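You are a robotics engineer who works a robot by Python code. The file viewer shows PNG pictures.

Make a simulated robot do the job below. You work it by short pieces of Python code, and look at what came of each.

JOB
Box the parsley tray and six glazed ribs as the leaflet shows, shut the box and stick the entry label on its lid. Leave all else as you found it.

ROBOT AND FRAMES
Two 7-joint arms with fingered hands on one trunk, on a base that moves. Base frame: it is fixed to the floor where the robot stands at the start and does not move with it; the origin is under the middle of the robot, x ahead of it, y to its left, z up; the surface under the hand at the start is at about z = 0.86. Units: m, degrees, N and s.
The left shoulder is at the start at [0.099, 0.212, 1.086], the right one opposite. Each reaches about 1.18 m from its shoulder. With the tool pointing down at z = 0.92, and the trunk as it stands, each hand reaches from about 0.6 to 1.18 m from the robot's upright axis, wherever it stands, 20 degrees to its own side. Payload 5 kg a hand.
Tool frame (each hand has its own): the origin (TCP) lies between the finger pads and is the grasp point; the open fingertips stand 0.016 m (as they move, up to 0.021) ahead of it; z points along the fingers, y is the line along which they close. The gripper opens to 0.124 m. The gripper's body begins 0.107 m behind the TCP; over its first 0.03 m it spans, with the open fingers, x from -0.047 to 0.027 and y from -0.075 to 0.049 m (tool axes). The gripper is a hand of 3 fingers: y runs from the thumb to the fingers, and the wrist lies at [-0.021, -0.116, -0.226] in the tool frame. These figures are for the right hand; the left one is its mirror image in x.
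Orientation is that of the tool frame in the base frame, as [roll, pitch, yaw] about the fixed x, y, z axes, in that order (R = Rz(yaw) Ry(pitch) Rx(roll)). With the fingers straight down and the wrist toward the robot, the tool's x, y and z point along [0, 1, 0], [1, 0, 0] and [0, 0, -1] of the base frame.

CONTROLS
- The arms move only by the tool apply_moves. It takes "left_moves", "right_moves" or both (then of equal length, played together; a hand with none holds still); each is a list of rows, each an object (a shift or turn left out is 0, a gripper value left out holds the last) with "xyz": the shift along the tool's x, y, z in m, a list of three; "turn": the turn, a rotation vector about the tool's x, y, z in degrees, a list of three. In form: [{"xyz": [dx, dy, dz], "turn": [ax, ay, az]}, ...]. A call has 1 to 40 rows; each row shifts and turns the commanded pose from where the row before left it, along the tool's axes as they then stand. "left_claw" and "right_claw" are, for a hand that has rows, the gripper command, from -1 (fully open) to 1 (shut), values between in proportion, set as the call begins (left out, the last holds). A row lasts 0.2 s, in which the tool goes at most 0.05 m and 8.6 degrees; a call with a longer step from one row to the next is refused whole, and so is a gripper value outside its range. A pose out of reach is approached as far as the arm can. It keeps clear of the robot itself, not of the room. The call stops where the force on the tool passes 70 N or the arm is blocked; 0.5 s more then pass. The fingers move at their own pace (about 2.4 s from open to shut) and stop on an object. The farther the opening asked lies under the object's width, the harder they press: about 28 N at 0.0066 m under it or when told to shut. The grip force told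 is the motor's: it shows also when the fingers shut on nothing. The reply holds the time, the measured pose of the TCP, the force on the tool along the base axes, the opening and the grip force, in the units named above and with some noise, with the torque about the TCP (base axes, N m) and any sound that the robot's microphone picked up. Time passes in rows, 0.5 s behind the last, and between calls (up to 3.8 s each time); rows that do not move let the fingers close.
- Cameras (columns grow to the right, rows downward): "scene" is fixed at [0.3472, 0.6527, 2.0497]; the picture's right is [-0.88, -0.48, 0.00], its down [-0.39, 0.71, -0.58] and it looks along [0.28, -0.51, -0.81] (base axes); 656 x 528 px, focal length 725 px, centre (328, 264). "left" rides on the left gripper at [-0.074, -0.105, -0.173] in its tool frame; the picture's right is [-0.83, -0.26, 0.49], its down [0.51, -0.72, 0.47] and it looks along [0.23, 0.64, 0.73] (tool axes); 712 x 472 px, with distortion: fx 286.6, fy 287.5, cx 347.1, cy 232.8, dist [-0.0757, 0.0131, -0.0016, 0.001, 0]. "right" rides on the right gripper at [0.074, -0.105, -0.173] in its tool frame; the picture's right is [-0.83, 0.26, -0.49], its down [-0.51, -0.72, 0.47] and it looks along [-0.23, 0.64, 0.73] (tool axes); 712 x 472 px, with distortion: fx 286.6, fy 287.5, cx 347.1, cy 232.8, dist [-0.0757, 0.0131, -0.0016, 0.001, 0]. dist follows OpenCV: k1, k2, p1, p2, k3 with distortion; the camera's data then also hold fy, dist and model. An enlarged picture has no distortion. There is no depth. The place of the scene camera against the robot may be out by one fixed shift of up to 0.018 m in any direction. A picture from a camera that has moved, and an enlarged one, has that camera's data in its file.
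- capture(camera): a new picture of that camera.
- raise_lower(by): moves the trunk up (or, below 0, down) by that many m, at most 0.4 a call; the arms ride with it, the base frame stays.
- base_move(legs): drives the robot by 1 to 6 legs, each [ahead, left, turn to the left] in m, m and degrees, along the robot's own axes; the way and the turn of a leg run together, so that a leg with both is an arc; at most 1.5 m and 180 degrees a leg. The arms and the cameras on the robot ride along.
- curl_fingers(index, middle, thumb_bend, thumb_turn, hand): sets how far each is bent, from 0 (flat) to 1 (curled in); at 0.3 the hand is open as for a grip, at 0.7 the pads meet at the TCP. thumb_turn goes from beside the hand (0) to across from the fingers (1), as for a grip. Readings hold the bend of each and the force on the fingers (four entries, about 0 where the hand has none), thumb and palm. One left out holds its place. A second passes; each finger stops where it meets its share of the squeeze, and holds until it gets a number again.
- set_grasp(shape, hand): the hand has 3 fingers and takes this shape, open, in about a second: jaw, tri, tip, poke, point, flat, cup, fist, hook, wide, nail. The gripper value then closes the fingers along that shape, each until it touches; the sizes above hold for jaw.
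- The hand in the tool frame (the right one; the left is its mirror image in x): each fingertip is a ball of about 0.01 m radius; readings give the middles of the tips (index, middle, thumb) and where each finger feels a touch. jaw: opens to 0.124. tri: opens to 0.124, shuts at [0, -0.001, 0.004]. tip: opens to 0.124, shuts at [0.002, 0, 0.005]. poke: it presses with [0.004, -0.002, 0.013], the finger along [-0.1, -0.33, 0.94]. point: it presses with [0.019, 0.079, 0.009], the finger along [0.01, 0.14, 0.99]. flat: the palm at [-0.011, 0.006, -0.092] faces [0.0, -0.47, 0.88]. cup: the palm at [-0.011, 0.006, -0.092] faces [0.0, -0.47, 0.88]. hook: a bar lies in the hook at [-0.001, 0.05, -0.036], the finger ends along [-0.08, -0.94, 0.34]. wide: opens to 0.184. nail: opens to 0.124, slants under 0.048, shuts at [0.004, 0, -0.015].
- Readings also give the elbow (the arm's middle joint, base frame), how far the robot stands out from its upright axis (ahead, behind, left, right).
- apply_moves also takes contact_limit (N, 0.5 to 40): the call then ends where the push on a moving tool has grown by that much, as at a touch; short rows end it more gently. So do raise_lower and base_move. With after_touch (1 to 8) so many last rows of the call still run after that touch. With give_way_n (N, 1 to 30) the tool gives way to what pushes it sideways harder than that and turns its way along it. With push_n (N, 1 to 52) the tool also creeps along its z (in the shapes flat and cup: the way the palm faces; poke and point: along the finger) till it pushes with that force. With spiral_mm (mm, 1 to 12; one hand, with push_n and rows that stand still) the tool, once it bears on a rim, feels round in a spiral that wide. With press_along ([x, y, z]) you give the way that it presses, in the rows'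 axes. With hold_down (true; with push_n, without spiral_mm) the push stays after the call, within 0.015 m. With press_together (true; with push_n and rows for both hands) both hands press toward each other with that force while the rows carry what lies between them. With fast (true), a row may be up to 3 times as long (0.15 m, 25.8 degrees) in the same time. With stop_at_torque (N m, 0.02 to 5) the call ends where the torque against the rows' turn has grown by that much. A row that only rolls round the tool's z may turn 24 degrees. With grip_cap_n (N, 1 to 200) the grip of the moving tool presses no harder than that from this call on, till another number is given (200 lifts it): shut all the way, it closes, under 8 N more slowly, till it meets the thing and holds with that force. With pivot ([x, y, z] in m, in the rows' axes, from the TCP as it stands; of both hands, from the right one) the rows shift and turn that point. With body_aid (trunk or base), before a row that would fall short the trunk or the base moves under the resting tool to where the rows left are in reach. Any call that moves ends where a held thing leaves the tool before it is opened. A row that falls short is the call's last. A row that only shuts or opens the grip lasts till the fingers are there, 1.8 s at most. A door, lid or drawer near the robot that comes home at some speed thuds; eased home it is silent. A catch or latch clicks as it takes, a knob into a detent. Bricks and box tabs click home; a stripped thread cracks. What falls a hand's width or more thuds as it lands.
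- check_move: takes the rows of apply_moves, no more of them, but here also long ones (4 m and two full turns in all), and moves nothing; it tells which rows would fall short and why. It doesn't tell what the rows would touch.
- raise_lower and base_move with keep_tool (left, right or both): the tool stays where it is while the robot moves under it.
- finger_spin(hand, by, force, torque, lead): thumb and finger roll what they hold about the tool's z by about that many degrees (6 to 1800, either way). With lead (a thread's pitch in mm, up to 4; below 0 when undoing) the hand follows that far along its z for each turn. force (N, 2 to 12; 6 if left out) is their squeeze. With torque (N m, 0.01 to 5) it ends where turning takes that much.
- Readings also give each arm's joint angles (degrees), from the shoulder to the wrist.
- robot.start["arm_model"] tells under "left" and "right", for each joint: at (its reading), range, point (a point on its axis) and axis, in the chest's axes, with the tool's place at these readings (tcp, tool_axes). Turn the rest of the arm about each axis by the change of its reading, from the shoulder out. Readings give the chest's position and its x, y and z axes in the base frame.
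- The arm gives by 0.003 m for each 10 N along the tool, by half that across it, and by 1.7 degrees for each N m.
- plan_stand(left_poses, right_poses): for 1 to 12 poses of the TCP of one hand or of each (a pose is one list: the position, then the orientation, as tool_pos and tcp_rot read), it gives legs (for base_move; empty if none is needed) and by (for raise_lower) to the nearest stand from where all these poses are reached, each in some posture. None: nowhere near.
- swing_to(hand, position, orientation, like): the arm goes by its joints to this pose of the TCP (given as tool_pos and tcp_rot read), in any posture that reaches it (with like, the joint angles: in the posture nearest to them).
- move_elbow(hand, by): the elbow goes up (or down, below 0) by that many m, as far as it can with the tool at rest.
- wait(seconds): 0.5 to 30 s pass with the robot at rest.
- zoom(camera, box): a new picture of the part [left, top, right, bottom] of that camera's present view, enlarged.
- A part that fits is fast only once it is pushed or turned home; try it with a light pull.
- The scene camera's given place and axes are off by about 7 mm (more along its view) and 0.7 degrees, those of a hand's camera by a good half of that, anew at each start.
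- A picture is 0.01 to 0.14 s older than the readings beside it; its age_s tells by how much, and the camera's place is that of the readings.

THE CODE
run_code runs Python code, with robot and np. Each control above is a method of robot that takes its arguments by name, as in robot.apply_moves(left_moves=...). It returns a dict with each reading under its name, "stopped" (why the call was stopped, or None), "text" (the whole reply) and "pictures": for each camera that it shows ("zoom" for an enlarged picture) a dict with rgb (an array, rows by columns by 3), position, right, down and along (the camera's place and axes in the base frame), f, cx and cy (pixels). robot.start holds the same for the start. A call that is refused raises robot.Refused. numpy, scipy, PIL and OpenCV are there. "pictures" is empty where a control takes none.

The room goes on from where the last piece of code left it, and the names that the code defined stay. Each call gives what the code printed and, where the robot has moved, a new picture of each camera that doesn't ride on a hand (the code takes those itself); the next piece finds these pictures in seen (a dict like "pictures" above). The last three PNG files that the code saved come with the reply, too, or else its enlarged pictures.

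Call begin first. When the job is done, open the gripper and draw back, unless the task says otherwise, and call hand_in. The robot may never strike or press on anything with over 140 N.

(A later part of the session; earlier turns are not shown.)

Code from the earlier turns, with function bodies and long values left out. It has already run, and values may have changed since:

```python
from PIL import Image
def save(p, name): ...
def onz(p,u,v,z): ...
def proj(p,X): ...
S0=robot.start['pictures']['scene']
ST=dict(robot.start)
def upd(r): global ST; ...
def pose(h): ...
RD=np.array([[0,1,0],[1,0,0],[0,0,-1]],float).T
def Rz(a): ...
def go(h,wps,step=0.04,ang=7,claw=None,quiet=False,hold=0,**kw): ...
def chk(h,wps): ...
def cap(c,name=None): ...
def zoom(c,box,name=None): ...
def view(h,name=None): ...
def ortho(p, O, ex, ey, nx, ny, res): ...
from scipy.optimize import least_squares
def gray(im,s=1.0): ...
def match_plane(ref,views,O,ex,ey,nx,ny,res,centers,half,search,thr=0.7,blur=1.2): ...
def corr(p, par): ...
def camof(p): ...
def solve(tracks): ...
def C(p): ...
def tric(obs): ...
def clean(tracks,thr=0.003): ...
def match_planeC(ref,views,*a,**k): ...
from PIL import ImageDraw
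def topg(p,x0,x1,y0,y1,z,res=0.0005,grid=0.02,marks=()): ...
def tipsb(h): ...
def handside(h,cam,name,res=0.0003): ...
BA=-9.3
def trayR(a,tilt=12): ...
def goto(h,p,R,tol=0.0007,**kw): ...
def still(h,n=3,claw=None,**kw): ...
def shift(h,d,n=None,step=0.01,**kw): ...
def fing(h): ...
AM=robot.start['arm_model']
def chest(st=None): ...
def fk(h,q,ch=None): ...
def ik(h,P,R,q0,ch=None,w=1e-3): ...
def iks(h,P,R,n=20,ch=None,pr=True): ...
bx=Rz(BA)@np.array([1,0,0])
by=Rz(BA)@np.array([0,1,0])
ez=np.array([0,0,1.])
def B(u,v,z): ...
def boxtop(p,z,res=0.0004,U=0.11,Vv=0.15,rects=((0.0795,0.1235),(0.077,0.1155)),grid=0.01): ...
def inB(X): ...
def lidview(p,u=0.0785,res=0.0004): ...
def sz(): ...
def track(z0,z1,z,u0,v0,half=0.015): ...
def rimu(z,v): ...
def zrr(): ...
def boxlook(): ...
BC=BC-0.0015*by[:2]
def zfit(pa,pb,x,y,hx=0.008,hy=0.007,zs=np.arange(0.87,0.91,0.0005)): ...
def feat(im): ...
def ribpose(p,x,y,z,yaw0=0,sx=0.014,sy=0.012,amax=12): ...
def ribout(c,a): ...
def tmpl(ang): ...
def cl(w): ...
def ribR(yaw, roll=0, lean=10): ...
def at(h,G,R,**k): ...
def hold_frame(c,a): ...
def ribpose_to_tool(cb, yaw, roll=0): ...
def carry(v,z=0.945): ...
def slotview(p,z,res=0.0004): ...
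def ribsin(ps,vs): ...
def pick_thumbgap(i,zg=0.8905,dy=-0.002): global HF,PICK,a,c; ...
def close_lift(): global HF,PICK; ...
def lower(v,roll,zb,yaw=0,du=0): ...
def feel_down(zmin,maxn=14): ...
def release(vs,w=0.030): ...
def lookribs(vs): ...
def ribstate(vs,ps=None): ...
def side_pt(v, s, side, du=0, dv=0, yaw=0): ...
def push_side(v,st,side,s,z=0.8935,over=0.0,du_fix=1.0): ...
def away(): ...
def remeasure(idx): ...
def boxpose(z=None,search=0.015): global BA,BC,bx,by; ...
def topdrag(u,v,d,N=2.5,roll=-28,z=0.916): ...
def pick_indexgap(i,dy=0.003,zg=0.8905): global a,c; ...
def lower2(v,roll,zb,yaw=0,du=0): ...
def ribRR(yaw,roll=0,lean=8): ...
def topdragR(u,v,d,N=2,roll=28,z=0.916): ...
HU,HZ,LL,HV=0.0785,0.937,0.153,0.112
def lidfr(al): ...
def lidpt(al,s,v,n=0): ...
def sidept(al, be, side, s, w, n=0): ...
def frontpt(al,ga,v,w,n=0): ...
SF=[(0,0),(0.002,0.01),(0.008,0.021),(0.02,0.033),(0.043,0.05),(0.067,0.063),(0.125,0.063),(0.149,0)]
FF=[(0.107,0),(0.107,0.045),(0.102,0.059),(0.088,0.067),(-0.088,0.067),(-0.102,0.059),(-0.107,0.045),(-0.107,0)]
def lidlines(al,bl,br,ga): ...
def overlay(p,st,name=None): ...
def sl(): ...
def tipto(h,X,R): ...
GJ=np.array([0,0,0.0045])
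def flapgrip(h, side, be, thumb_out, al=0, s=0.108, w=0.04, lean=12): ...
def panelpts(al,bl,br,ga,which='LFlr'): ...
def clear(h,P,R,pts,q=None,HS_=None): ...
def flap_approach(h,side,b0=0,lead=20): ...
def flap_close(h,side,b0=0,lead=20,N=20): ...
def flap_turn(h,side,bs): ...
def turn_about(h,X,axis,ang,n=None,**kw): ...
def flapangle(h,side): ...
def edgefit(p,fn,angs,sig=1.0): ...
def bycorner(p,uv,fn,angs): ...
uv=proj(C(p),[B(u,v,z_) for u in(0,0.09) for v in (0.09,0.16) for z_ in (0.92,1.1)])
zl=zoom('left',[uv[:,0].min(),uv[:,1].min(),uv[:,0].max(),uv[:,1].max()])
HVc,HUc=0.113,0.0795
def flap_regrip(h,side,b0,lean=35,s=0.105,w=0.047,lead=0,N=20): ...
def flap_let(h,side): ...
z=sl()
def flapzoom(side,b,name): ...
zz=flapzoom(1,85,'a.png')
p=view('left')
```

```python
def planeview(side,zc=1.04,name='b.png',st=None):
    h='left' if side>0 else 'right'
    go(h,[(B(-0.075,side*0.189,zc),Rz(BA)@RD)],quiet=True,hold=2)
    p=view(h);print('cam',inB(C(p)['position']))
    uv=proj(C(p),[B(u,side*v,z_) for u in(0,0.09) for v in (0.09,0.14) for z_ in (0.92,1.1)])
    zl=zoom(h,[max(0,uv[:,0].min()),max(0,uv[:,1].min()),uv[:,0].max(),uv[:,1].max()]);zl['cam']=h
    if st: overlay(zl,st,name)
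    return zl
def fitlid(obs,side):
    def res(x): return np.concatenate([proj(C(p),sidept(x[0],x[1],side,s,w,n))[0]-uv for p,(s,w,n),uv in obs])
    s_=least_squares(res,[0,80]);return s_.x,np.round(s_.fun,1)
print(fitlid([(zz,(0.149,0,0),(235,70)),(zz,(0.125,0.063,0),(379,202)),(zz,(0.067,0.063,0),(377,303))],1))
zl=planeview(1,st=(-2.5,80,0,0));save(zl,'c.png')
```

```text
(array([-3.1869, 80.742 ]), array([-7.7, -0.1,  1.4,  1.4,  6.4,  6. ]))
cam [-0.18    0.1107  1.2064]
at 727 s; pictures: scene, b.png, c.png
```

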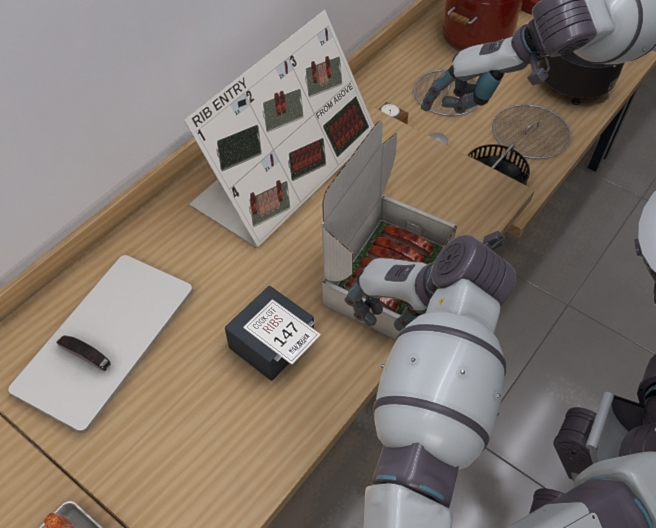

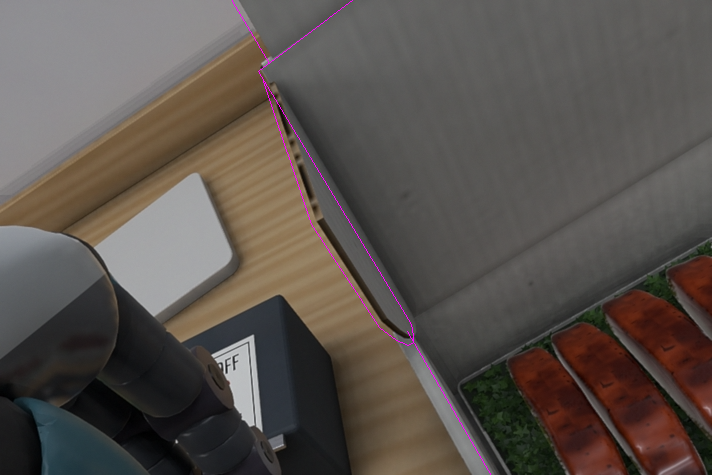

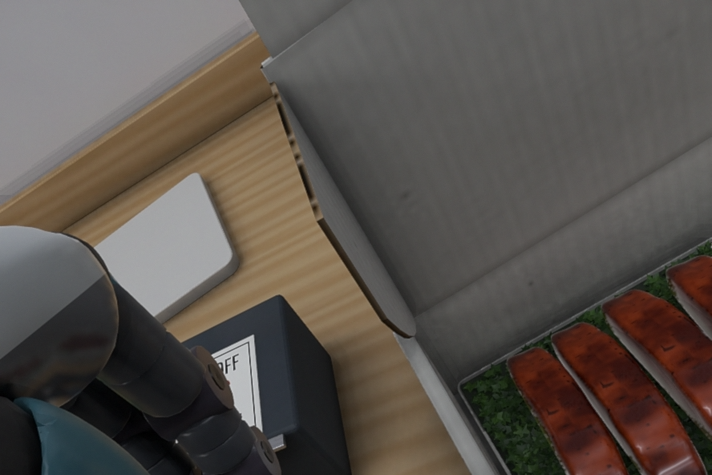

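```python
def frontview(p,side,u,z0=0.86,z1=1.11,res=0.0003):
    v1=side*0.115+0.03
    im=Image.fromarray(ortho(C(p),B(u,v1,z1),-by,-ez,int(0.06/res*2),int((z1-z0)/res),res)[:, :int(0.06/res)]).resize((600,int((z1-z0)/res)));d=ImageDraw.Draw(im,'RGBA')
    for v in np.arange(v1-0.06,v1+1e-6,0.005):
        c_=(v1-v)*10000;d.line([(c_,0),(c_,im.height)],fill=(0,255,255,60));d.text((c_+2,2),'%d'%round(v*1000),fill=(0,0,255,255))
    return np.array(im)
Image.fromarray(np.hstack([frontview(zl,1,0.02),frontview(zl,1,0.08)])).save('a.png')
```

```text
at 727 s; pictures: a.png
```

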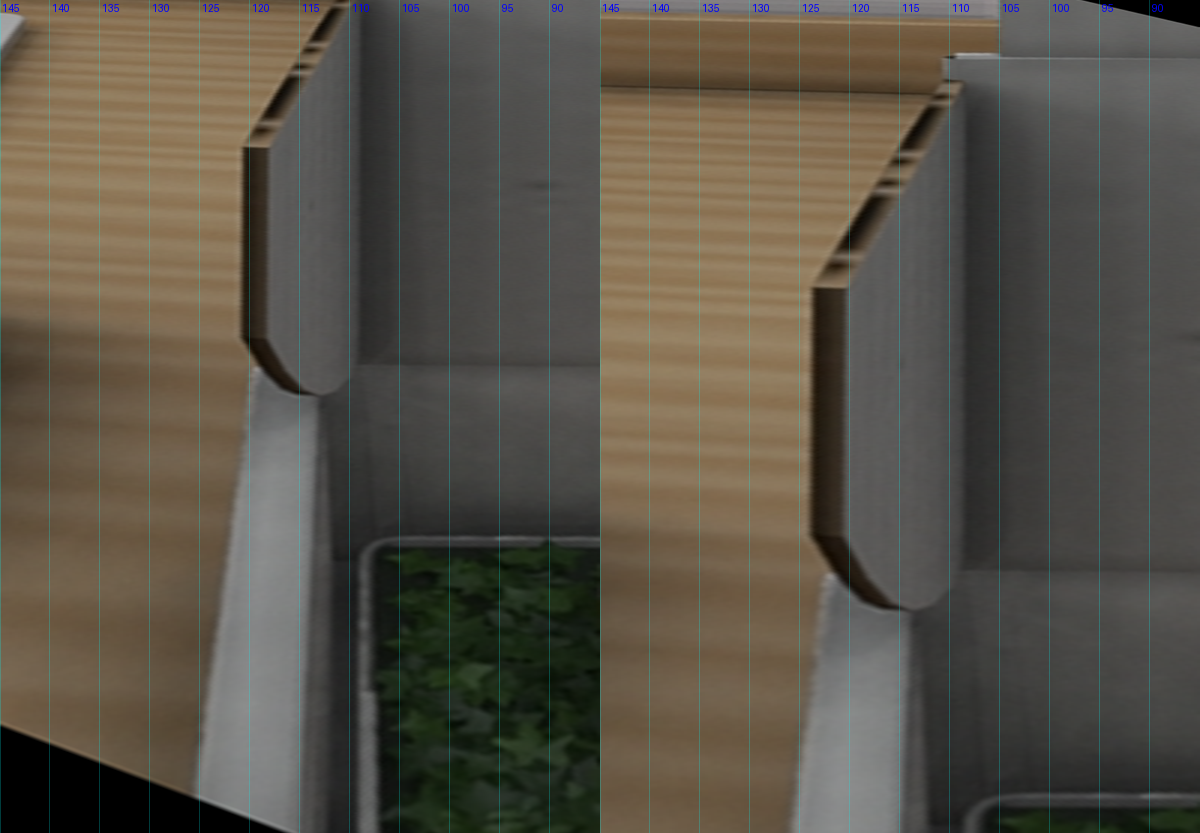

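```python
go('left',[(B(-0.05,0.36,1.10),Rz(BA-40)@RD)],quiet=True)
V0=-0.0015;HV=0.1105;AL=-3.0
_boxpose=boxpose
def boxpose2(**k):
    global BC
    _boxpose(**k);BC=BC+V0*by[:2]
boxpose2()
def flapangle(h,side):
    P,R=pose(h);d,nn=lidfr(AL);G=P+R@GJ-B(HU+0.001,side*(HV+0.001),HZ);return round(np.degrees(np.arctan2(G@nn,side*G@by)),1),round(np.hypot(G@nn,G@by),4)
def crease(side): return B(HU+0.001,side*(HV+0.001),HZ),side*lidfr(AL)[0]
z=sl();overlay(z,(AL,81,0,0),'a.png')
upd(robot.set_grasp(shape='jaw',hand='right'))
h='right';side=-1
R=flapgrip(h,side,20,True,al=AL,lean=25)[1];P=sidept(AL,0,side,0.108,0.046,0.001)-R@GJ
W=[(B(0.0,side*0.30,1.14),flapgrip(h,side,80,True,lean=25)[1]),(P-0.08*R[:,2]+side*0.03*by,R),(P-0.06*R[:,2],R),(P,R)]
t=chk(h,W+[flapgrip(h,side,b,True,al=AL,lean=25) for b in range(20,105,20)]);print(t[:250])
if 'every row' in t:
    go(h,W[:2],claw=cl(0.036),quiet=True,step=0.03)
    goto(h,*W[2],step=0.02);print(ST[h+'_elbow'],ST[h+'_joint angles'])
    goto(h,*W[3],step=0.008,contact_limit=2.5);fing(h);print(inB(tipsb(h)))
    z=sl();overlay(z,(AL,81,0,0),'b.png');p=view('right');overlay(p,(AL,81,0,0),'c.png')
```

```text
0.88 -0.0 -0.0 | 0.9 -0.0 -0.0 | 0.7 0.4 -0.0 | 0.9 0.2 -0.2 | BC [ 0.629  -0.1365] BA -0.7657461095639564
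every row is in reach
right fingertips at the last pose, as now bent (base frame): [[0.677, -0.172, 1.043], [0.699, -0.177, 1.052], [0.658, -0.31, 1.049]]
right pos [0.7066, -0.3202, 1.1026] rot [176.6, 23.7, -111.9] F [0.0, 0.5, 0.5] T [-0.04, -0.03, 0.01] w 0.0359 g 0.0
[0.4518, -0.6403, 1.1261] [131.6, 46.0, -69.5, 81.2, 139.9, -111.5, -110.4]
right pos [0.7119, -0.2981, 1.0493] rot [177.0, 24.2, -111.8] F [0.8, 0.8, -0.3] T [0.01, -0.02, 0.03] w 0.0359 g 0.1
right jaw [0.58, 0.59, 0.59, 1.0] [[0.0083, 0.0285, 0.0053], [-0.0151, 0.0272, 0.005], [0.0005, -0.0294, 0.0042]] w 0.0359 ff [0.0, 0.1, 0.0, 0.1, 0.1, 0.0] touch None
[[ 0.0561 -0.1543  1.0424]
 [ 0.0649 -0.1349  1.0522]
 [ 0.1129 -0.1677  1.0439]]
at 741 s; pictures: scene, a.png, b.png, c.png
```

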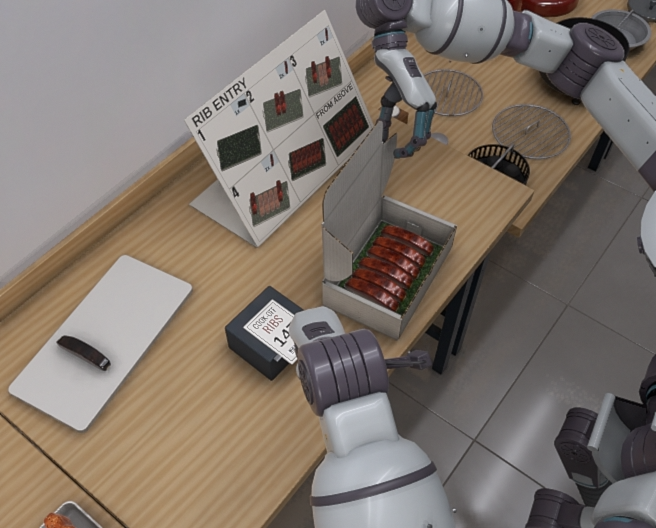

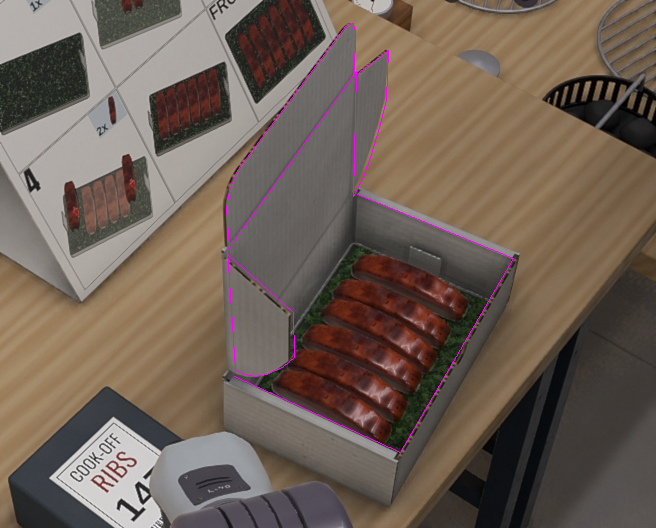

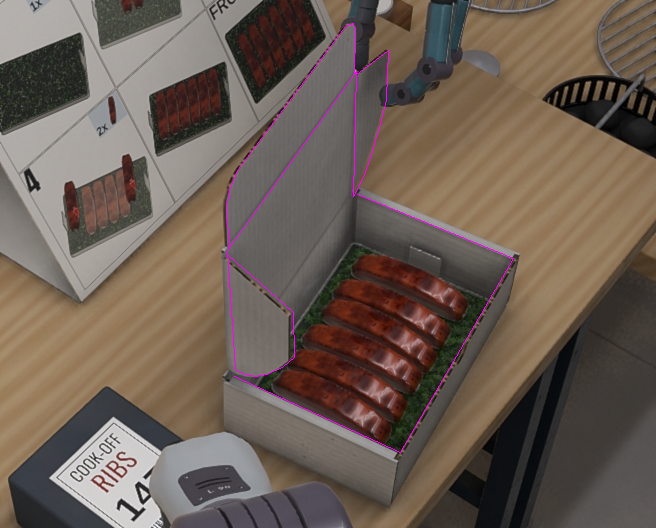

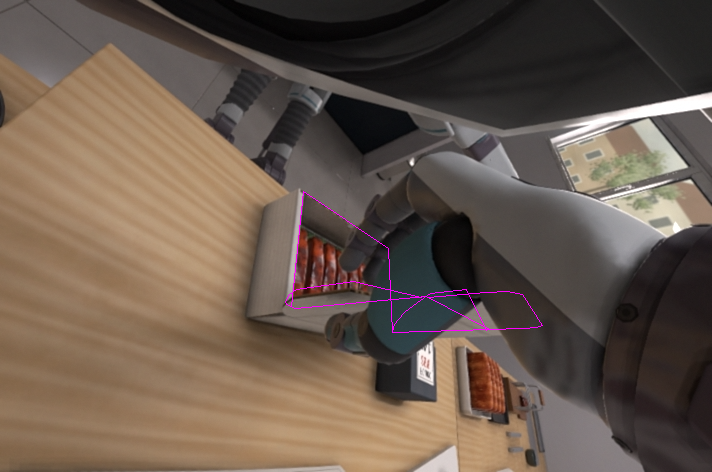

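```python
P0=pose(h)[0];P1=sidept(AL,7,side,0.108,0.046,0.001)-R@GJ
go(h,[(P0+(P1-P0)*0.4,R)],claw=cl(0.012),step=0.002,quiet=True,hold=1,grip_cap_n=20);fing(h)
go(h,[(P0+(P1-P0)*0.8,R)],claw=cl(0.005),step=0.002,quiet=True,hold=1);fing(h)
go(h,[(P1,R)],claw=1,step=0.002,hold=3);fing(h)
boxpose2();print(flapangle(h,side))
for i in range(6):
    r=turn_about(h,*crease(side),12.5);print(flapangle(h,side))
    if r['stopped']: break
    if i==1: boxpose2()
boxpose2()
z=sl();overlay(z,(AL,81,flapangle(h,side)[0],0),'a.png');
```

```text
right jaw [0.66, 0.66, 0.64, 1.0] [[0.0094, 0.0158, 0.0043], [-0.0154, 0.0164, 0.0058], [-0.0002, -0.017, 0.003]] w 0.0166 ff [0.0, 0.0, 0.1, 0.0, 0.0, 0.0] touch None
right jaw [0.71, 0.69, 0.68, 1.0] [[0.0075, 0.0089, 0.0027], [-0.0152, 0.0134, 0.0041], [0.0008, -0.0091, 0.0017]] w 0.0104 ff [6.2, 4.8, 0.0, 0.0, 11.1, 0.0] touch [[0.0073, 0.0015, 0.0025], [-0.0166, 0.0063, 0.0037], [0.0016, -0.0005, 0.0007]]
right pos [0.7049, -0.2968, 1.049] rot [177.1, 24.3, -112.1] F [0.8, 1.3, 0.5] T [0.02, 0.06, 0.08] w 0.0094 g 19.9
right jaw [0.71, 0.69, 0.68, 1.0] [[0.0087, 0.0084, 0.0024], [-0.0155, 0.0126, 0.0038], [0.0008, -0.0091, 0.0017]] w 0.0094 ff [7.1, 5.4, 0.0, 0.0, 12.7, 0.1] touch [[0.0081, 0.0008, 0.0033], [-0.0164, 0.0064, 0.0046], [0.0018, -0.0016, 0.0008]]
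0.86 0.2 1.6 | 0.89 -0.2 1.4 | 0.7 0.8 1.2 | 0.9 -0.2 1.0 | BC [ 0.629  -0.1367] BA -0.8865127189900907
(np.float64(8.2), np.float64(0.0445))
ff [6.4, 6.6, 0.0, 0.0, 13.4, 0.1] F [0.9, -0.5, -0.7] T [0.02, 0.03, 0.1] Taxis -0.15 w 0.0088 
(np.float64(19.0), np.float64(0.0448))
ff [6.4, 6.3, 0.0, 0.0, 13.6, 0.1] F [-0.6, -1.7, -1.9] T [0.02, 0.01, 0.08] Taxis -0.11 w 0.0087 
(np.float64(32.3), np.float64(0.0461))
0.86 -0.2 5.6 | 0.89 -6.6 5.2 | 0.7 0.2 1.2 | 0.78 -7.0 1.0 | BC [ 0.6255 -0.135 ] BA -2.46636110223519
ff [7.6, 6.1, 0.0, 0.0, 14.2, 0.1] F [0.0, -1.4, -0.7] T [-0.06, 0.04, 0.06] Taxis -0.10 w 0.0058 
(np.float64(36.4), np.float64(0.0414))
ff [7.7, 7.9, 0.1, 0.1, 14.9, 0.0] F [0.1, 0.0, -1.0] T [-0.04, 0.01, 0.17] Taxis -0.17 w 0.0053 
(np.float64(49.0), np.float64(0.0401))
ff [6.5, 9.6, 0.0, 0.1, 15.0, 0.1] F [0.0, 1.5, -0.6] T [-0.02, 0.02, 0.17] Taxis -0.11 w 0.0054 
(np.float64(58.7), np.float64(0.0422))
ff [6.6, 9.8, 0.0, 0.1, 14.8, 0.1] F [-0.2, 1.4, 0.3] T [0.03, 0.03, 0.2] Taxis -0.14 w 0.0054 
(np.float64(73.7), np.float64(0.0417))
0.86 3.0 2.4 | 0.9 -1.8 2.4 | 0.73 3.4 -0.8 | 0.73 7.4 -0.0 | BC [ 0.6261 -0.1357] BA -3.597982421417899
at 753 s; pictures: scene, a.png
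```

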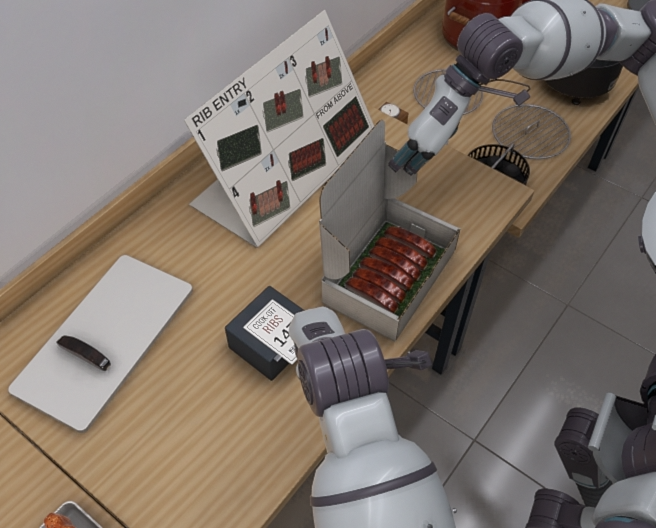

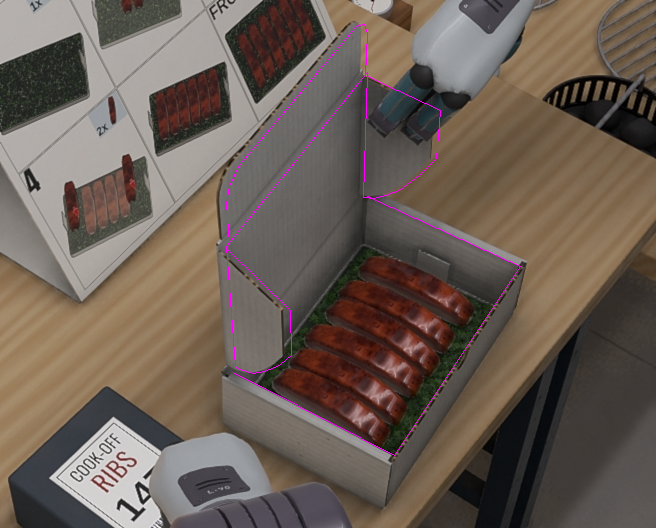

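```python
turn_about(h,*crease(side),-30);print(flapangle(h,side))
flap_let(h,side);boxpose2()
print('table edge',onz(C(S0),330,443,0.86),onz(C(S0),500,236,0.86))
def fitall(z,st,which=(0,1,2)):
    st=list(st)
    for it in range(2):
        st[0]=edgefit(z,lambda a_:[frontpt(a_,st[3],v,w,0.0) for v,w in FF],st[0]+np.arange(-5,5.1,0.25))[0] if 0 in which else st[0]
        st[1]=edgefit(z,lambda b:[sidept(st[0],b,1,s,w,0.001) for s,w in SF[4:]],st[1]+np.arange(-8,8.1,0.5))[0] if 1 in which else st[1]
        st[2]=edgefit(z,lambda b:[sidept(st[0],b,-1,s,w,0.001) for s,w in SF[3:]],st[2]+np.arange(-12,12.1,0.5))[0] if 2 in which else st[2]
    return st
z=sl();st=fitall(z,(AL,81,38,0));print(st);overlay(z,st,'a.png');p=view('right');overlay(p,st,'b.png');
```

```text
ff [9.7, 6.0, 0.1, 0.0, 15.4, 0.1] F [-0.9, 0.2, 3.3] T [-0.03, 0.08, 0.04] Taxis -0.00 w 0.0043 
(np.float64(44.8), np.float64(0.041))
right jaw [0.63, 0.63, 0.62, 1.0] [[0.0075, 0.0208, 0.0052], [-0.0163, 0.0209, 0.0052], [0.0006, -0.0226, 0.0032]] w 0.0257 ff [0.0, 0.1, 0.1, 0.0, 0.1, 0.1] touch None
0.87 1.0 1.8 | 0.91 -4.2 1.6 | 0.72 1.4 -1.8 | 0.8 -4.6 -1.8 | BC [ 0.6243 -0.1371] BA -4.880729270405579
table edge [0.5694 0.2227 0.86  ] [ 0.4729 -0.3383  0.86  ]
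[np.float64(-8.75), np.float64(76.0), np.float64(48.5), 0]
at 762 s; pictures: scene, a.png, b.png
```

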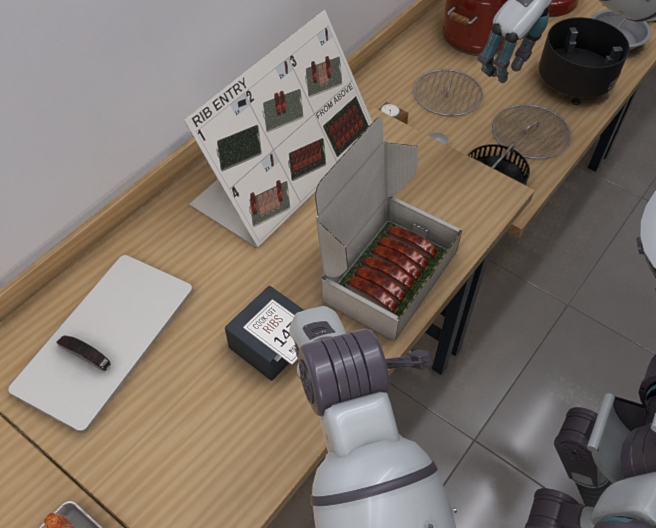

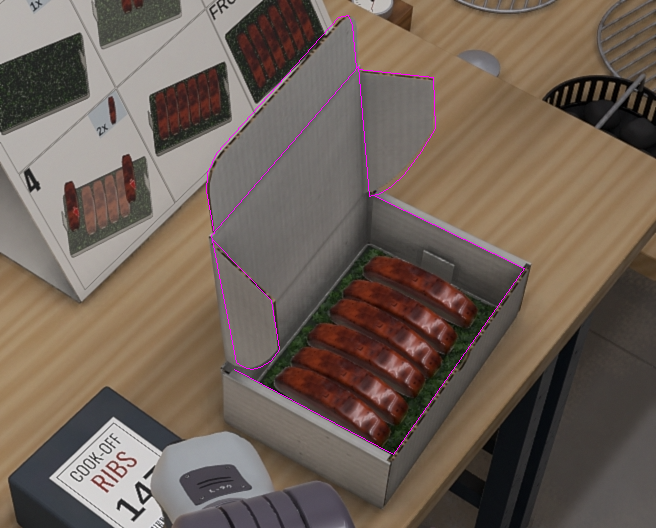

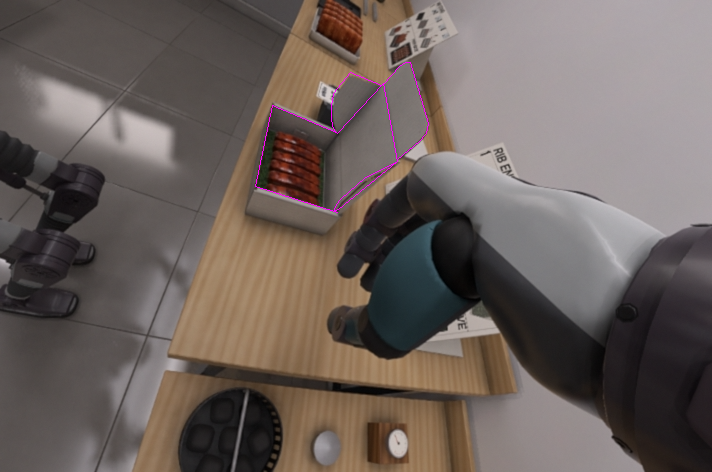

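```python
AL=-8.75
def flap_regrip(h,side,b0,lean=35,s=0.105,w=0.047,lead=0,N=20):
    R=flapgrip(h,side,b0+lead,True,al=AL,lean=lean)[1];P=sidept(AL,b0,side,s,w,0.001)-R@GJ
    W=[(P-0.08*R[:,2]+0.01*ez,R),(P,R)]+[flapgrip(h,side,b,True,al=AL,lean=lean,s=s,w=w) for b in (90,105,125)]
    t=chk(h,W)
    if 'every row' not in t: print(t);return False
    go(h,W[:1],claw=cl(0.03),quiet=True,step=0.03)
    goto(h,P-0.05*R[:,2],R,step=0.02)
    goto(h,P,R,step=0.008,contact_limit=2.5);fing(h)
    if ST['stopped']: return False
    still(h,2,claw=cl(0.008),grip_cap_n=N);still(h,4,claw=1);fing(h);print(flapangle(h,side));return True
def fold_to(h,side,bmax):
    for i in range(8):
        a_=min(12.5,bmax-flapangle(h,side)[0])
        if a_<1: break
        r=turn_about(h,*crease(side),a_);print(flapangle(h,side))
        if r['stopped']: break
if flap_regrip('right',-1,48):
    fold_to('right',-1,119)
    boxpose2();z=sl();st=fitall(z,(AL,78,119,0),(0,));print(st,flapangle('right',-1));overlay(z,st,'a.png');p=view('right');overlay(p,st,'b.png')
```

```text
right pos [0.6555, -0.305, 1.0939] rot [173.2, 28.1, -146.7] F [-0.2, -0.6, 0.6] T [-0.03, -0.04, -0.01] w 0.0307 g 0.1
right pos [0.6713, -0.2882, 1.0517] rot [173.6, 27.9, -146.0] F [0.1, 0.7, -0.2] T [-0.01, 0.01, 0.02] w 0.0307 g 0.1
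right jaw [0.61, 0.6, 0.6, 1.0] [[0.0076, 0.0244, 0.0046], [-0.0152, 0.0252, 0.0049], [0.0003, -0.0256, 0.0029]] w 0.0307 ff [0.0, 0.0, 0.0, 0.0, 0.1, 0.1] touch None
right jaw [0.71, 0.7, 0.68, 1.0] [[0.0078, 0.0074, 0.0046], [-0.016, 0.0072, 0.005], [0.0004, -0.0118, 0.0023]] w 0.0008 ff [10.4, 7.1, 0.1, 0.0, 16.5, 0.1] touch [[0.0067, -0.0006, 0.0034], [-0.0158, -0.0003, 0.0048], [0.0004, -0.0043, 0.0025]]
(np.float64(48.6), np.float64(0.0474))
ff [9.8, 6.6, 0.1, 0.1, 16.5, 0.0] F [-0.1, -0.1, 0.1] T [0.02, 0.04, 0.0] Taxis -0.00 w 0.0 
(np.float64(59.9), np.float64(0.0471))
ff [9.6, 6.7, 0.1, 0.1, 16.6, 0.0] F [-0.3, 0.8, -1.4] T [0.01, -0.01, 0.03] Taxis 0.01 w 0.0 
(np.float64(72.7), np.float64(0.0468))
ff [9.8, 6.5, 0.1, 0.0, 17.3, 0.0] F [1.3, -1.7, -0.3] T [0.0, -0.01, 0.03] Taxis -0.11 w 0.0 
(np.float64(86.7), np.float64(0.0461))
ff [9.7, 7.4, 0.0, 0.0, 17.3, 0.0] F [0.3, -1.1, 1.1] T [0.02, -0.04, 0.1] Taxis -0.15 w 0.0 
(np.float64(98.0), np.float64(0.0459))
ff [10.0, 7.4, 0.0, 0.1, 17.8, 0.0] F [-0.1, 0.2, 1.8] T [0.0, 0.0, 0.04] Taxis -0.04 w 0.0 
(np.float64(110.0), np.float64(0.0466))
ff [10.4, 6.2, 0.0, 0.0, 17.8, 0.1] F [-0.5, -0.9, 0.9] T [0.06, 0.02, 0.03] Taxis -0.09 w 0.0 
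(np.float64(120.3), np.float64(0.0467))
0.86 -0.0 1.8 | 0.91 -1.0 1.8 | 0.73 0.6 1.2 | 0.72 -13.4 1.0 | BC [ 0.6238 -0.1371] BA -5.116513040282186
[np.float64(-8.0), 78, 119, 0] (np.float64(121.1), np.float64(0.0461))
at 783 s; pictures: scene, a.png, b.png
```

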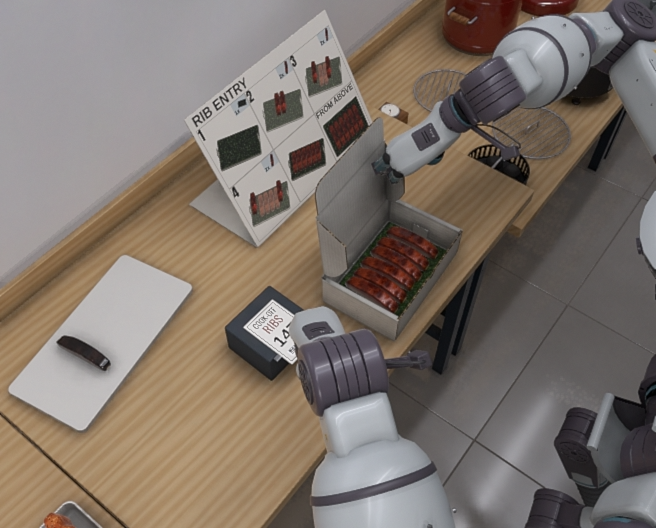

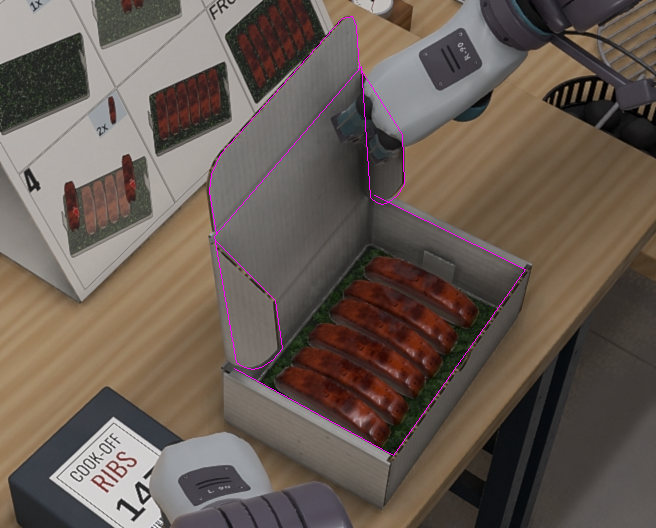

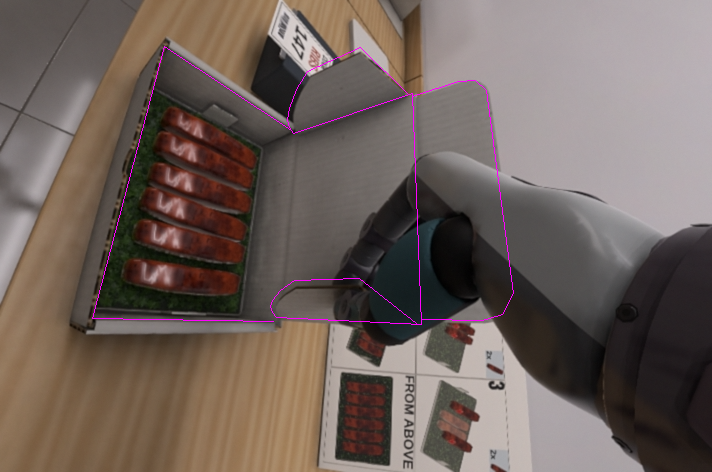

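```python
print(pose('right'), pose('left'))
```

```text
(array([ 0.6707, -0.2296,  1.0523]), array([[-0.7545,  0.556 ,  0.3486],
       [ 0.4678,  0.8282, -0.3084],
       [-0.4602, -0.0697, -0.8851]])) (array([0.583 , 0.224 , 1.1005]), array([[ 0.6521,  0.7581,  0.0036],
       [ 0.7581, -0.6521,  0.0015],
       [ 0.0035,  0.0017, -1.    ]]))
at 783 s; pictures: none, as the robot has not moved
```

```python
print(flapangle('right',-1))
turn_about('right',*crease(-1),-32)
print(flapangle('right',-1))
flap_let('right',-1)
boxpose2()
print(BC,BA)
z=sl(); z['cam']='scene'
st=fitall(z,(AL,81,84,0)); print(st)
overlay(z,st,'a.png')
```

```text
(np.float64(121.1), np.float64(0.0461))
ff [11.3, 5.7, 0.0, 0.0, 17.3, 0.0] F [0.1, -0.8, -1.6] T [0.04, 0.01, 0.04] Taxis -0.08 w 0.0002 
(np.float64(87.2), np.float64(0.0454))
right jaw [0.63, 0.62, 0.63, 1.0] [[0.0096, 0.0205, 0.005], [-0.0153, 0.0225, 0.0053], [0.0005, -0.0235, 0.0034]] w 0.0224 ff [0.0, 0.0, 0.1, 0.1, 0.2, 0.0] touch None
0.88 -0.2 2.0 | 0.91 -0.6 1.6 | 0.74 0.4 1.4 | 0.74 9.2 1.4 | BC [ 0.6234 -0.1369] BA -5.210672001553011
[ 0.6232 -0.1384] -5.210672001553011
[np.float64(-8.5), np.float64(75.5), np.float64(83.5), 0]
at 792 s; pictures: scene, a.png
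```

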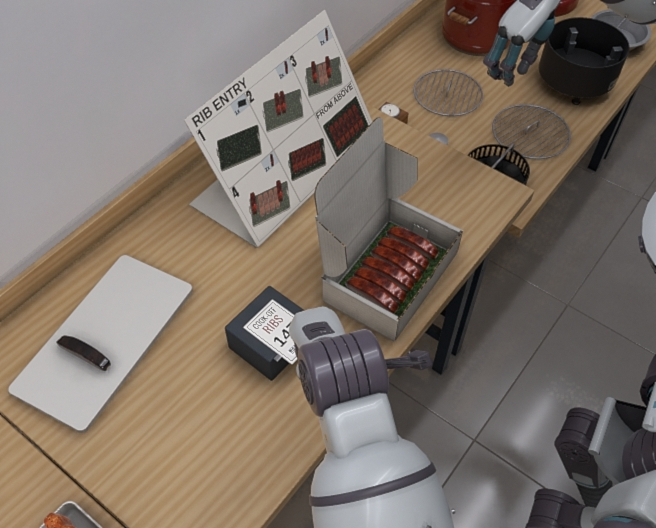

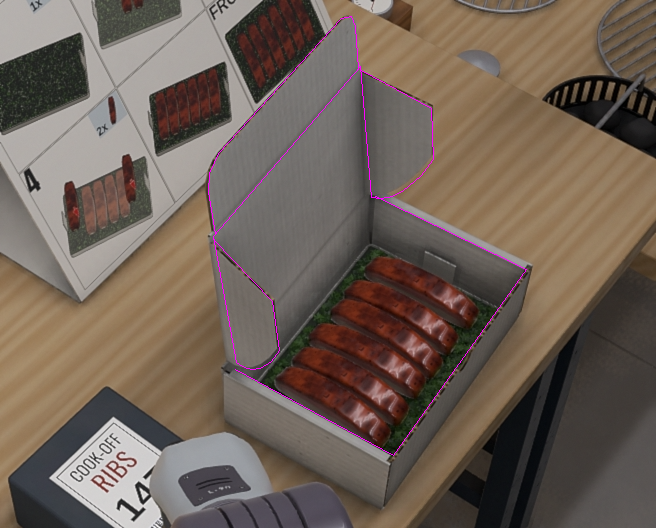

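```python
print(SF,FF,HU,HZ,LL,HV,AL)
zl=planeview(-1,st=(AL,81,84,0))
save(frontview(zl,-1,0.02),'a.png')
save(view('right')['rgb'],'c.png')
```

```text
[(0, 0), (0.002, 0.01), (0.008, 0.021), (0.02, 0.033), (0.043, 0.05), (0.067, 0.063), (0.125, 0.063), (0.149, 0)] [(0.107, 0), (0.107, 0.045), (0.102, 0.059), (0.088, 0.067), (-0.088, 0.067), (-0.102, 0.059), (-0.107, 0.045), (-0.107, 0)] 0.0785 0.937 0.153 0.1105 -8.75
cam [-0.1821 -0.1128  1.2208]
Traceback (most recent call last):
  File "code114", line 3, in <module>
    save(frontview(zl,-1,0.02),'a.png')
    ~~~~^^^^^^^^^^^^^^^^^^^^^^^^^^^^^^^
  File "code1", line 3, in save
    Image.fromarray(p['rgb']).save(name)
                    ~^^^^^^^
IndexError: only integers, slices (`:`), ellipsis (`...`), numpy.newaxis (`None`) and integer or boolean arrays are valid indices
at 795 s; pictures: scene, b.png
```

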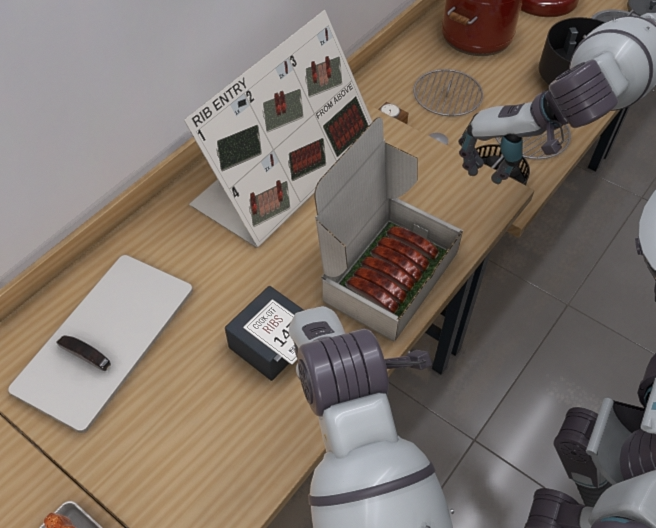

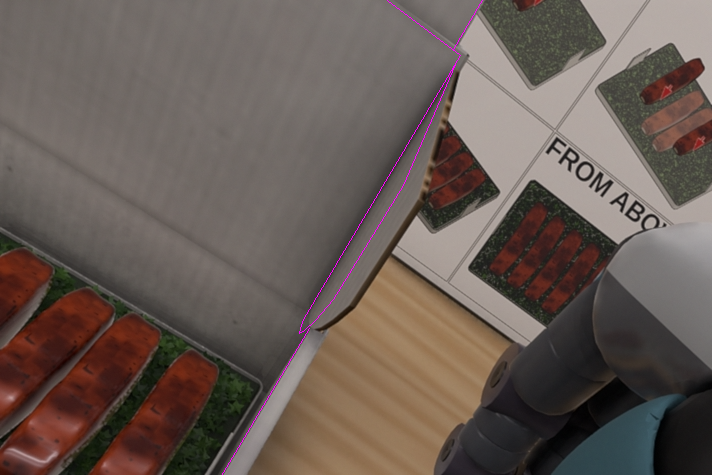

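```python
Image.fromarray(np.hstack([frontview(zl,-1,0.02),frontview(zl,-1,0.085)])).save('a.png')
save(view('right'),'c.png')
```

```text
at 795 s; pictures: a.png, c.png
```

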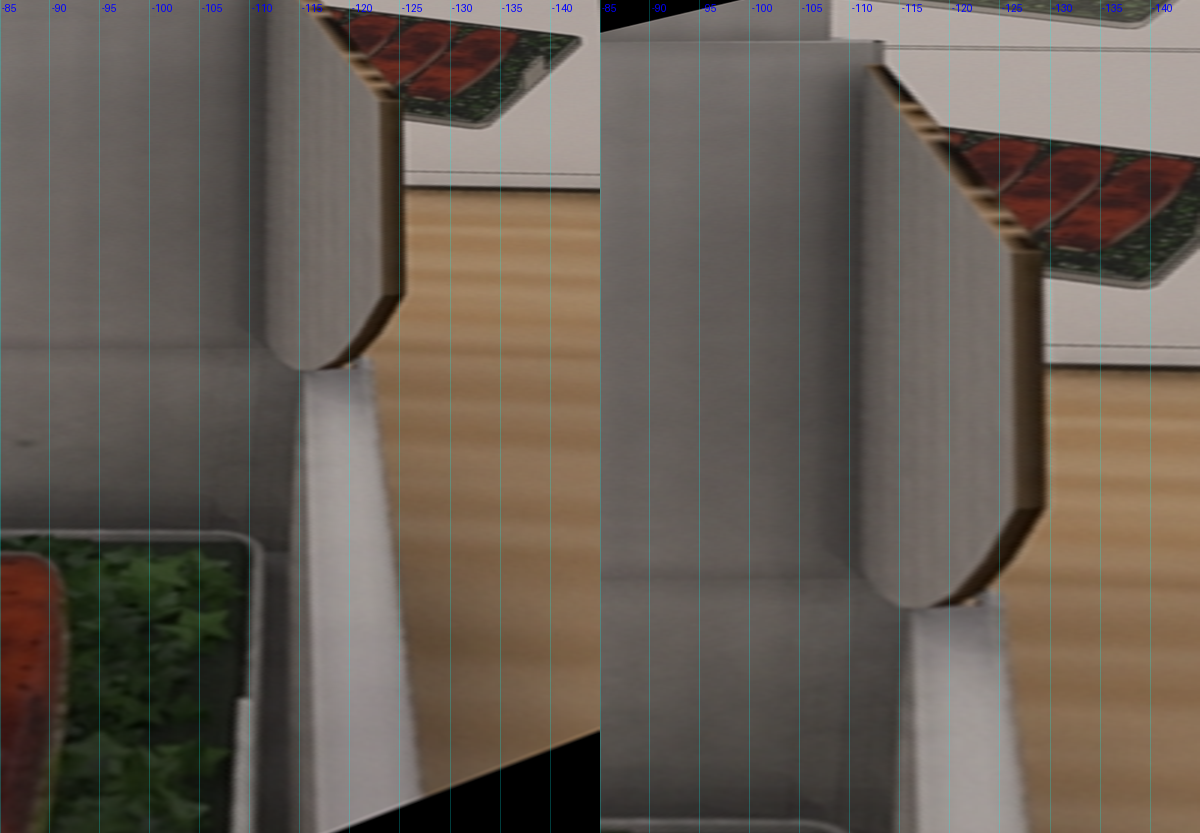

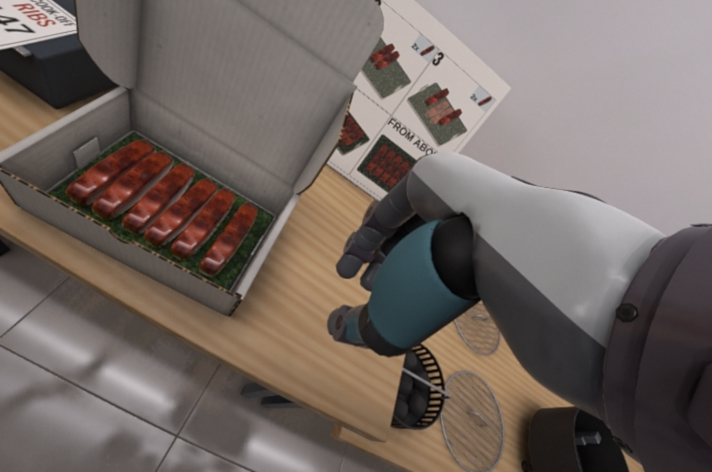

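```python
r=upd(robot.set_grasp(shape='wide',hand='left'))
fing('left')
for c in (-1,-0.85,-0.7,-0.55):
    still('left',4,claw=c);fing('left')
still('left',4,claw=-1)
def clampR(t=45):
    t=np.radians(t);z=-by*np.sin(t)-ez*np.cos(t);y=bx;return np.stack([np.cross(y,z),y,z],1)
R=clampR();P=B(0,0.105,0.905)
print(chk('left',[(P-0.09*R[:,2],R),(P,R)]))
print(ST['left_elbow'] if 'left_elbow' in ST else [k for k in ST])
```

```text
left wide [0.16, 0.19, 0.0, 1.0] [[-0.0079, 0.1001, -0.0176], [0.0151, 0.0958, -0.0137], [0.0018, -0.1004, -0.0159]] w 0.1745 ff [0.0, 0.0, 0.0, 0.0, 0.0, 0.1] touch None
left wide [0.14, 0.16, 0.0, 1.0] [[-0.0087, 0.101, -0.0188], [0.016, 0.1011, -0.0174], [-0.0001, -0.1032, -0.0199]] w 0.1832 ff [0.0, 0.0, 0.0, 0.1, 0.1, 0.1] touch None
left wide [0.19, 0.19, 0.0, 1.0] [[-0.0074, 0.0937, -0.0115], [0.0162, 0.0951, -0.0121], [-0.0001, -0.0958, -0.0123]] w 0.1706 ff [0.1, 0.0, 0.0, 0.0, 0.0, 0.0] touch None
left wide [0.23, 0.23, 0.0, 1.0] [[-0.0081, 0.0875, -0.0074], [0.0165, 0.088, -0.0047], [0.0005, -0.0877, -0.0078]] w 0.1563 ff [0.0, 0.0, 0.0, 0.0, 0.0, 0.0] touch None
left wide [0.27, 0.26, 0.09, 0.98] [[-0.0082, 0.0801, -0.0007], [0.0146, 0.082, 0.0007], [-0.0002, -0.082, -0.0028]] w 0.1413 ff [0.0, 0.1, 0.0, 0.0, 0.0, 0.0] touch None
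every row is in reach
left fingertips at the last pose, as now bent (base frame): [[0.734, -0.037, 0.924], [0.736, -0.02, 0.906], [0.532, -0.011, 0.919]]
[0.2076, 0.5698, 1.1266]
at 803 s; pictures: scene
```

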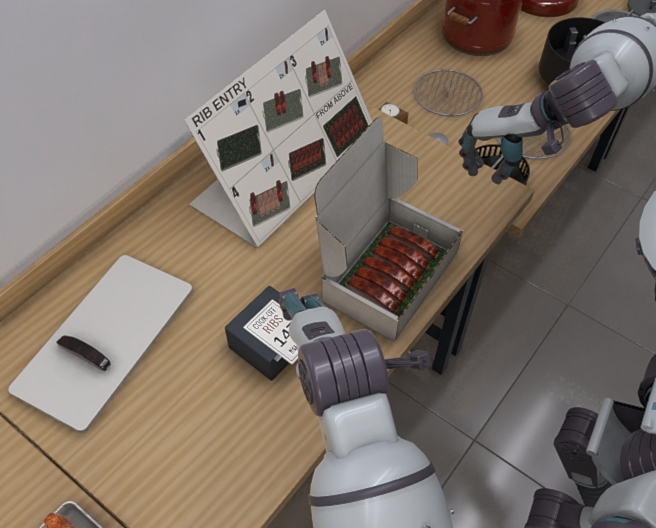

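```python
def tiltR(t,lean=0):
    t=np.radians(t);z=bx*np.sin(t)-ez*np.cos(t);y=bx*np.cos(t)+ez*np.sin(t)
    l=np.radians(lean);z=z*np.cos(l)+by*np.sin(l)
    return np.stack([np.cross(y,z),y,z],1)
def frontgrip(al,ga,tilt,v=-0.03,w=0.048,lean=0):
    R=tiltR(tilt,lean);return frontpt(al,ga,v,w,0.001)-R@GJ,R
for lean in (0,20,35):
    W=[frontgrip(AL,0,AL,lean=lean)]+[frontgrip(a,g,t,lean=lean) for a,g,t in [(AL,30,22),(-10,60,48),(-13,85,64),(-15,108,75)]]
    W=[(W[0][0]+0.06*ez,W[0][1])]+W
    print(lean,chk('right',W))
print(ST['right_joints'] if 'right_joints' in ST else list(ST))
```

```text
0 every row is in reach
right fingertips at the last pose, as now bent (base frame): [[0.697, -0.166, 1.101], [0.695, -0.19, 1.102], [0.684, -0.174, 1.059]]
20 right hand would fall short: row 5, 6 (row 5: joint 4 at its end (1 is at the shoulder); short by 0.01 m and 8.0 degrees; another posture of the arm reaches the last pose; with body_aid the robot looks for a place from which the rows are in reach)
right fingertips at the last pose, as now bent (base frame): [[0.694, -0.166, 1.102], [0.7, -0.189, 1.101], [0.684, -0.174, 1.059]]
35 every row is in reach
right fingertips at the last pose, as now bent (base frame): [[0.692, -0.167, 1.103], [0.704, -0.188, 1.1], [0.684, -0.174, 1.059]]
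['stopped', 'text', 'time', 'left_tool_pos', 'left_tcp_rot', 'left_force', 'left_mean force', 'left_torque', 'left_gripper_width', 'left_grip_force', 'left_shape', 'left_bend', 'left_finger forces', 'left_fingertips', 'left_joint angles', 'left_elbow', 'right_tool_pos', 'right_tcp_rot', 'right_force', 'right_mean force', 'right_torque', 'right_gripper_width', 'right_grip_force', 'right_shape', 'right_bend', 'right_finger forces', 'right_fingertips', 'right_joint angles', 'right_elbow', "left joints allow a turn about the tool's z of", 'trunk travel left (down, up)', 'robot x, y, heading', 'stands out', 'chest position', 'chest axes', 'pictures']
at 803 s; pictures: scene
```

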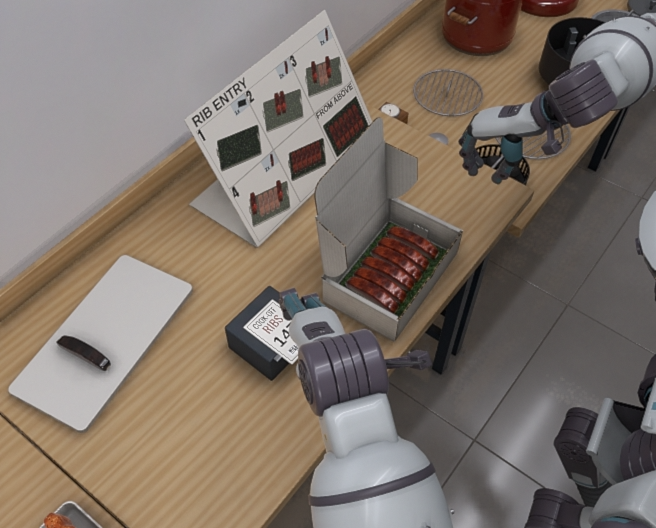

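```python
print(AM['right']['range']);print(ST['stands out'],ST['robot x, y, heading'],ST['chest position'],ST['trunk travel left (down, up)'])
cp,cR=chest()
for dx,dy in ((0,0),(-0.12,0),(-0.2,0),(-0.15,0.08)):
    ch=(cp+np.array([dx,dy,0]),cR);print('shift',dx,dy)
    q=np.array(ST['right_joint angles'])
    for a,g,t in [(AL,0,AL),(AL,30,22),(-10,60,48),(-13,85,64),(-15,108,75)]:
        P,R=frontgrip(a,g,t);q,e=ik('right',P,R,q,ch);print(np.round(q),round(e,3),np.round(fk('right',q,ch)[2][3],2))
    q=np.array(ST['left_joint angles']);R=clampR();q,e=ik('left',B(0,0.105,0.905),R,q,ch);print('L',np.round(q),round(e,3),np.round(fk('left',q,ch)[2][3],2))
print(AM['left']['range'])
```

```text
[[-66.0, 170.0], [-23.0, 147.0], [-147.0, 147.0], [2.0, 144.0], [-164.0, 164.0], [-115.0, 115.0], [-172.0, 172.0]]
[0.693, 0.297, 0.761, 0.717] [-0.006, -0.1057, 0.3] [0.0815, -0.1053, 1.096] [-0.274, 0.29]
shift 0 0
[ 143.   36.  -75.  102.   82. -102.   68.] 0.0 [ 0.49 -0.57  1.21]
[143.  42. -77. 125.  54. -98.  82.] 0.0 [ 0.46 -0.61  1.2 ]
[ 140.   43.  -87.  140.   21. -103.   91.] 0.0 [ 0.46 -0.62  1.17]
[ 137.   42.  -98.  143.   -6. -106.   94.] 0.0 [ 0.47 -0.61  1.15]
[ 132.   41. -105.  142.  -26. -108.   94.] 0.0 [ 0.48 -0.61  1.11]
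L [109.  67. -75. 132.  64. -41.  84.] 0.0 [0.31 0.53 1.03]
shift -0.12 0
[142.  29. -78.  81.  77. -97.  56.] 0.0 [ 0.4  -0.51  1.21]
[140.  38. -79. 109.  49. -89.  73.] 0.0 [ 0.37 -0.58  1.18]
[135.  41. -85. 124.  16. -89.  85.] 0.0 [ 0.36 -0.61  1.14]
[130.  42. -92. 127.  -9. -91.  91.] 0.0 [ 0.36 -0.61  1.11]
[127.  41. -98. 126. -26. -92.  96.] 0.0 [ 0.36 -0.61  1.08]
L [110.  58. -75. 115.  74. -40.  70.] 0.0 [0.25 0.49 1.02]
shift -0.2 0
[142.  22. -79.  64.  75. -92.  46.] 0.0 [ 0.34 -0.46  1.22]
[139.  34. -80.  97.  48. -82.  67.] 0.0 [ 0.3  -0.55  1.18]
[135.  39. -87. 113.  15. -80.  84.] 0.0 [ 0.29 -0.59  1.14]
[130.  39. -92. 116.  -9. -82.  93.] 0.0 [ 0.29 -0.59  1.11]
[126.  39. -96. 114. -26. -84.  99.] 0.0 [ 0.29 -0.59  1.08]
L [114.  52. -78. 102.  82. -38.  60.] 0.0 [0.22 0.46 1.02]
shift -0.15 0.08
[142.  33. -77.  78.  76. -95.  48.] 0.0 [ 0.35 -0.47  1.2 ]
[137.  44. -77. 107.  50. -83.  65.] 0.0 [ 0.31 -0.55  1.16]
[132.  50. -83. 122.  16. -79.  81.] 0.0 [ 0.28 -0.58  1.12]
[126.  51. -87. 125. -10. -79.  90.] 0.0 [ 0.28 -0.59  1.08]
[121.  51. -91. 124. -28. -80.  96.] 0.0 [ 0.28 -0.59  1.05]
L [111.  47. -75. 110.  67. -43.  77.] 0.0 [0.29 0.52 1.  ]
[[-66.0, 170.0], [-23.0, 147.0], [-147.0, 147.0], [2.0, 144.0], [-164.0, 164.0], [-115.0, 115.0], [-172.0, 172.0]]
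at 803 s; pictures: none, as the robot has not moved
```

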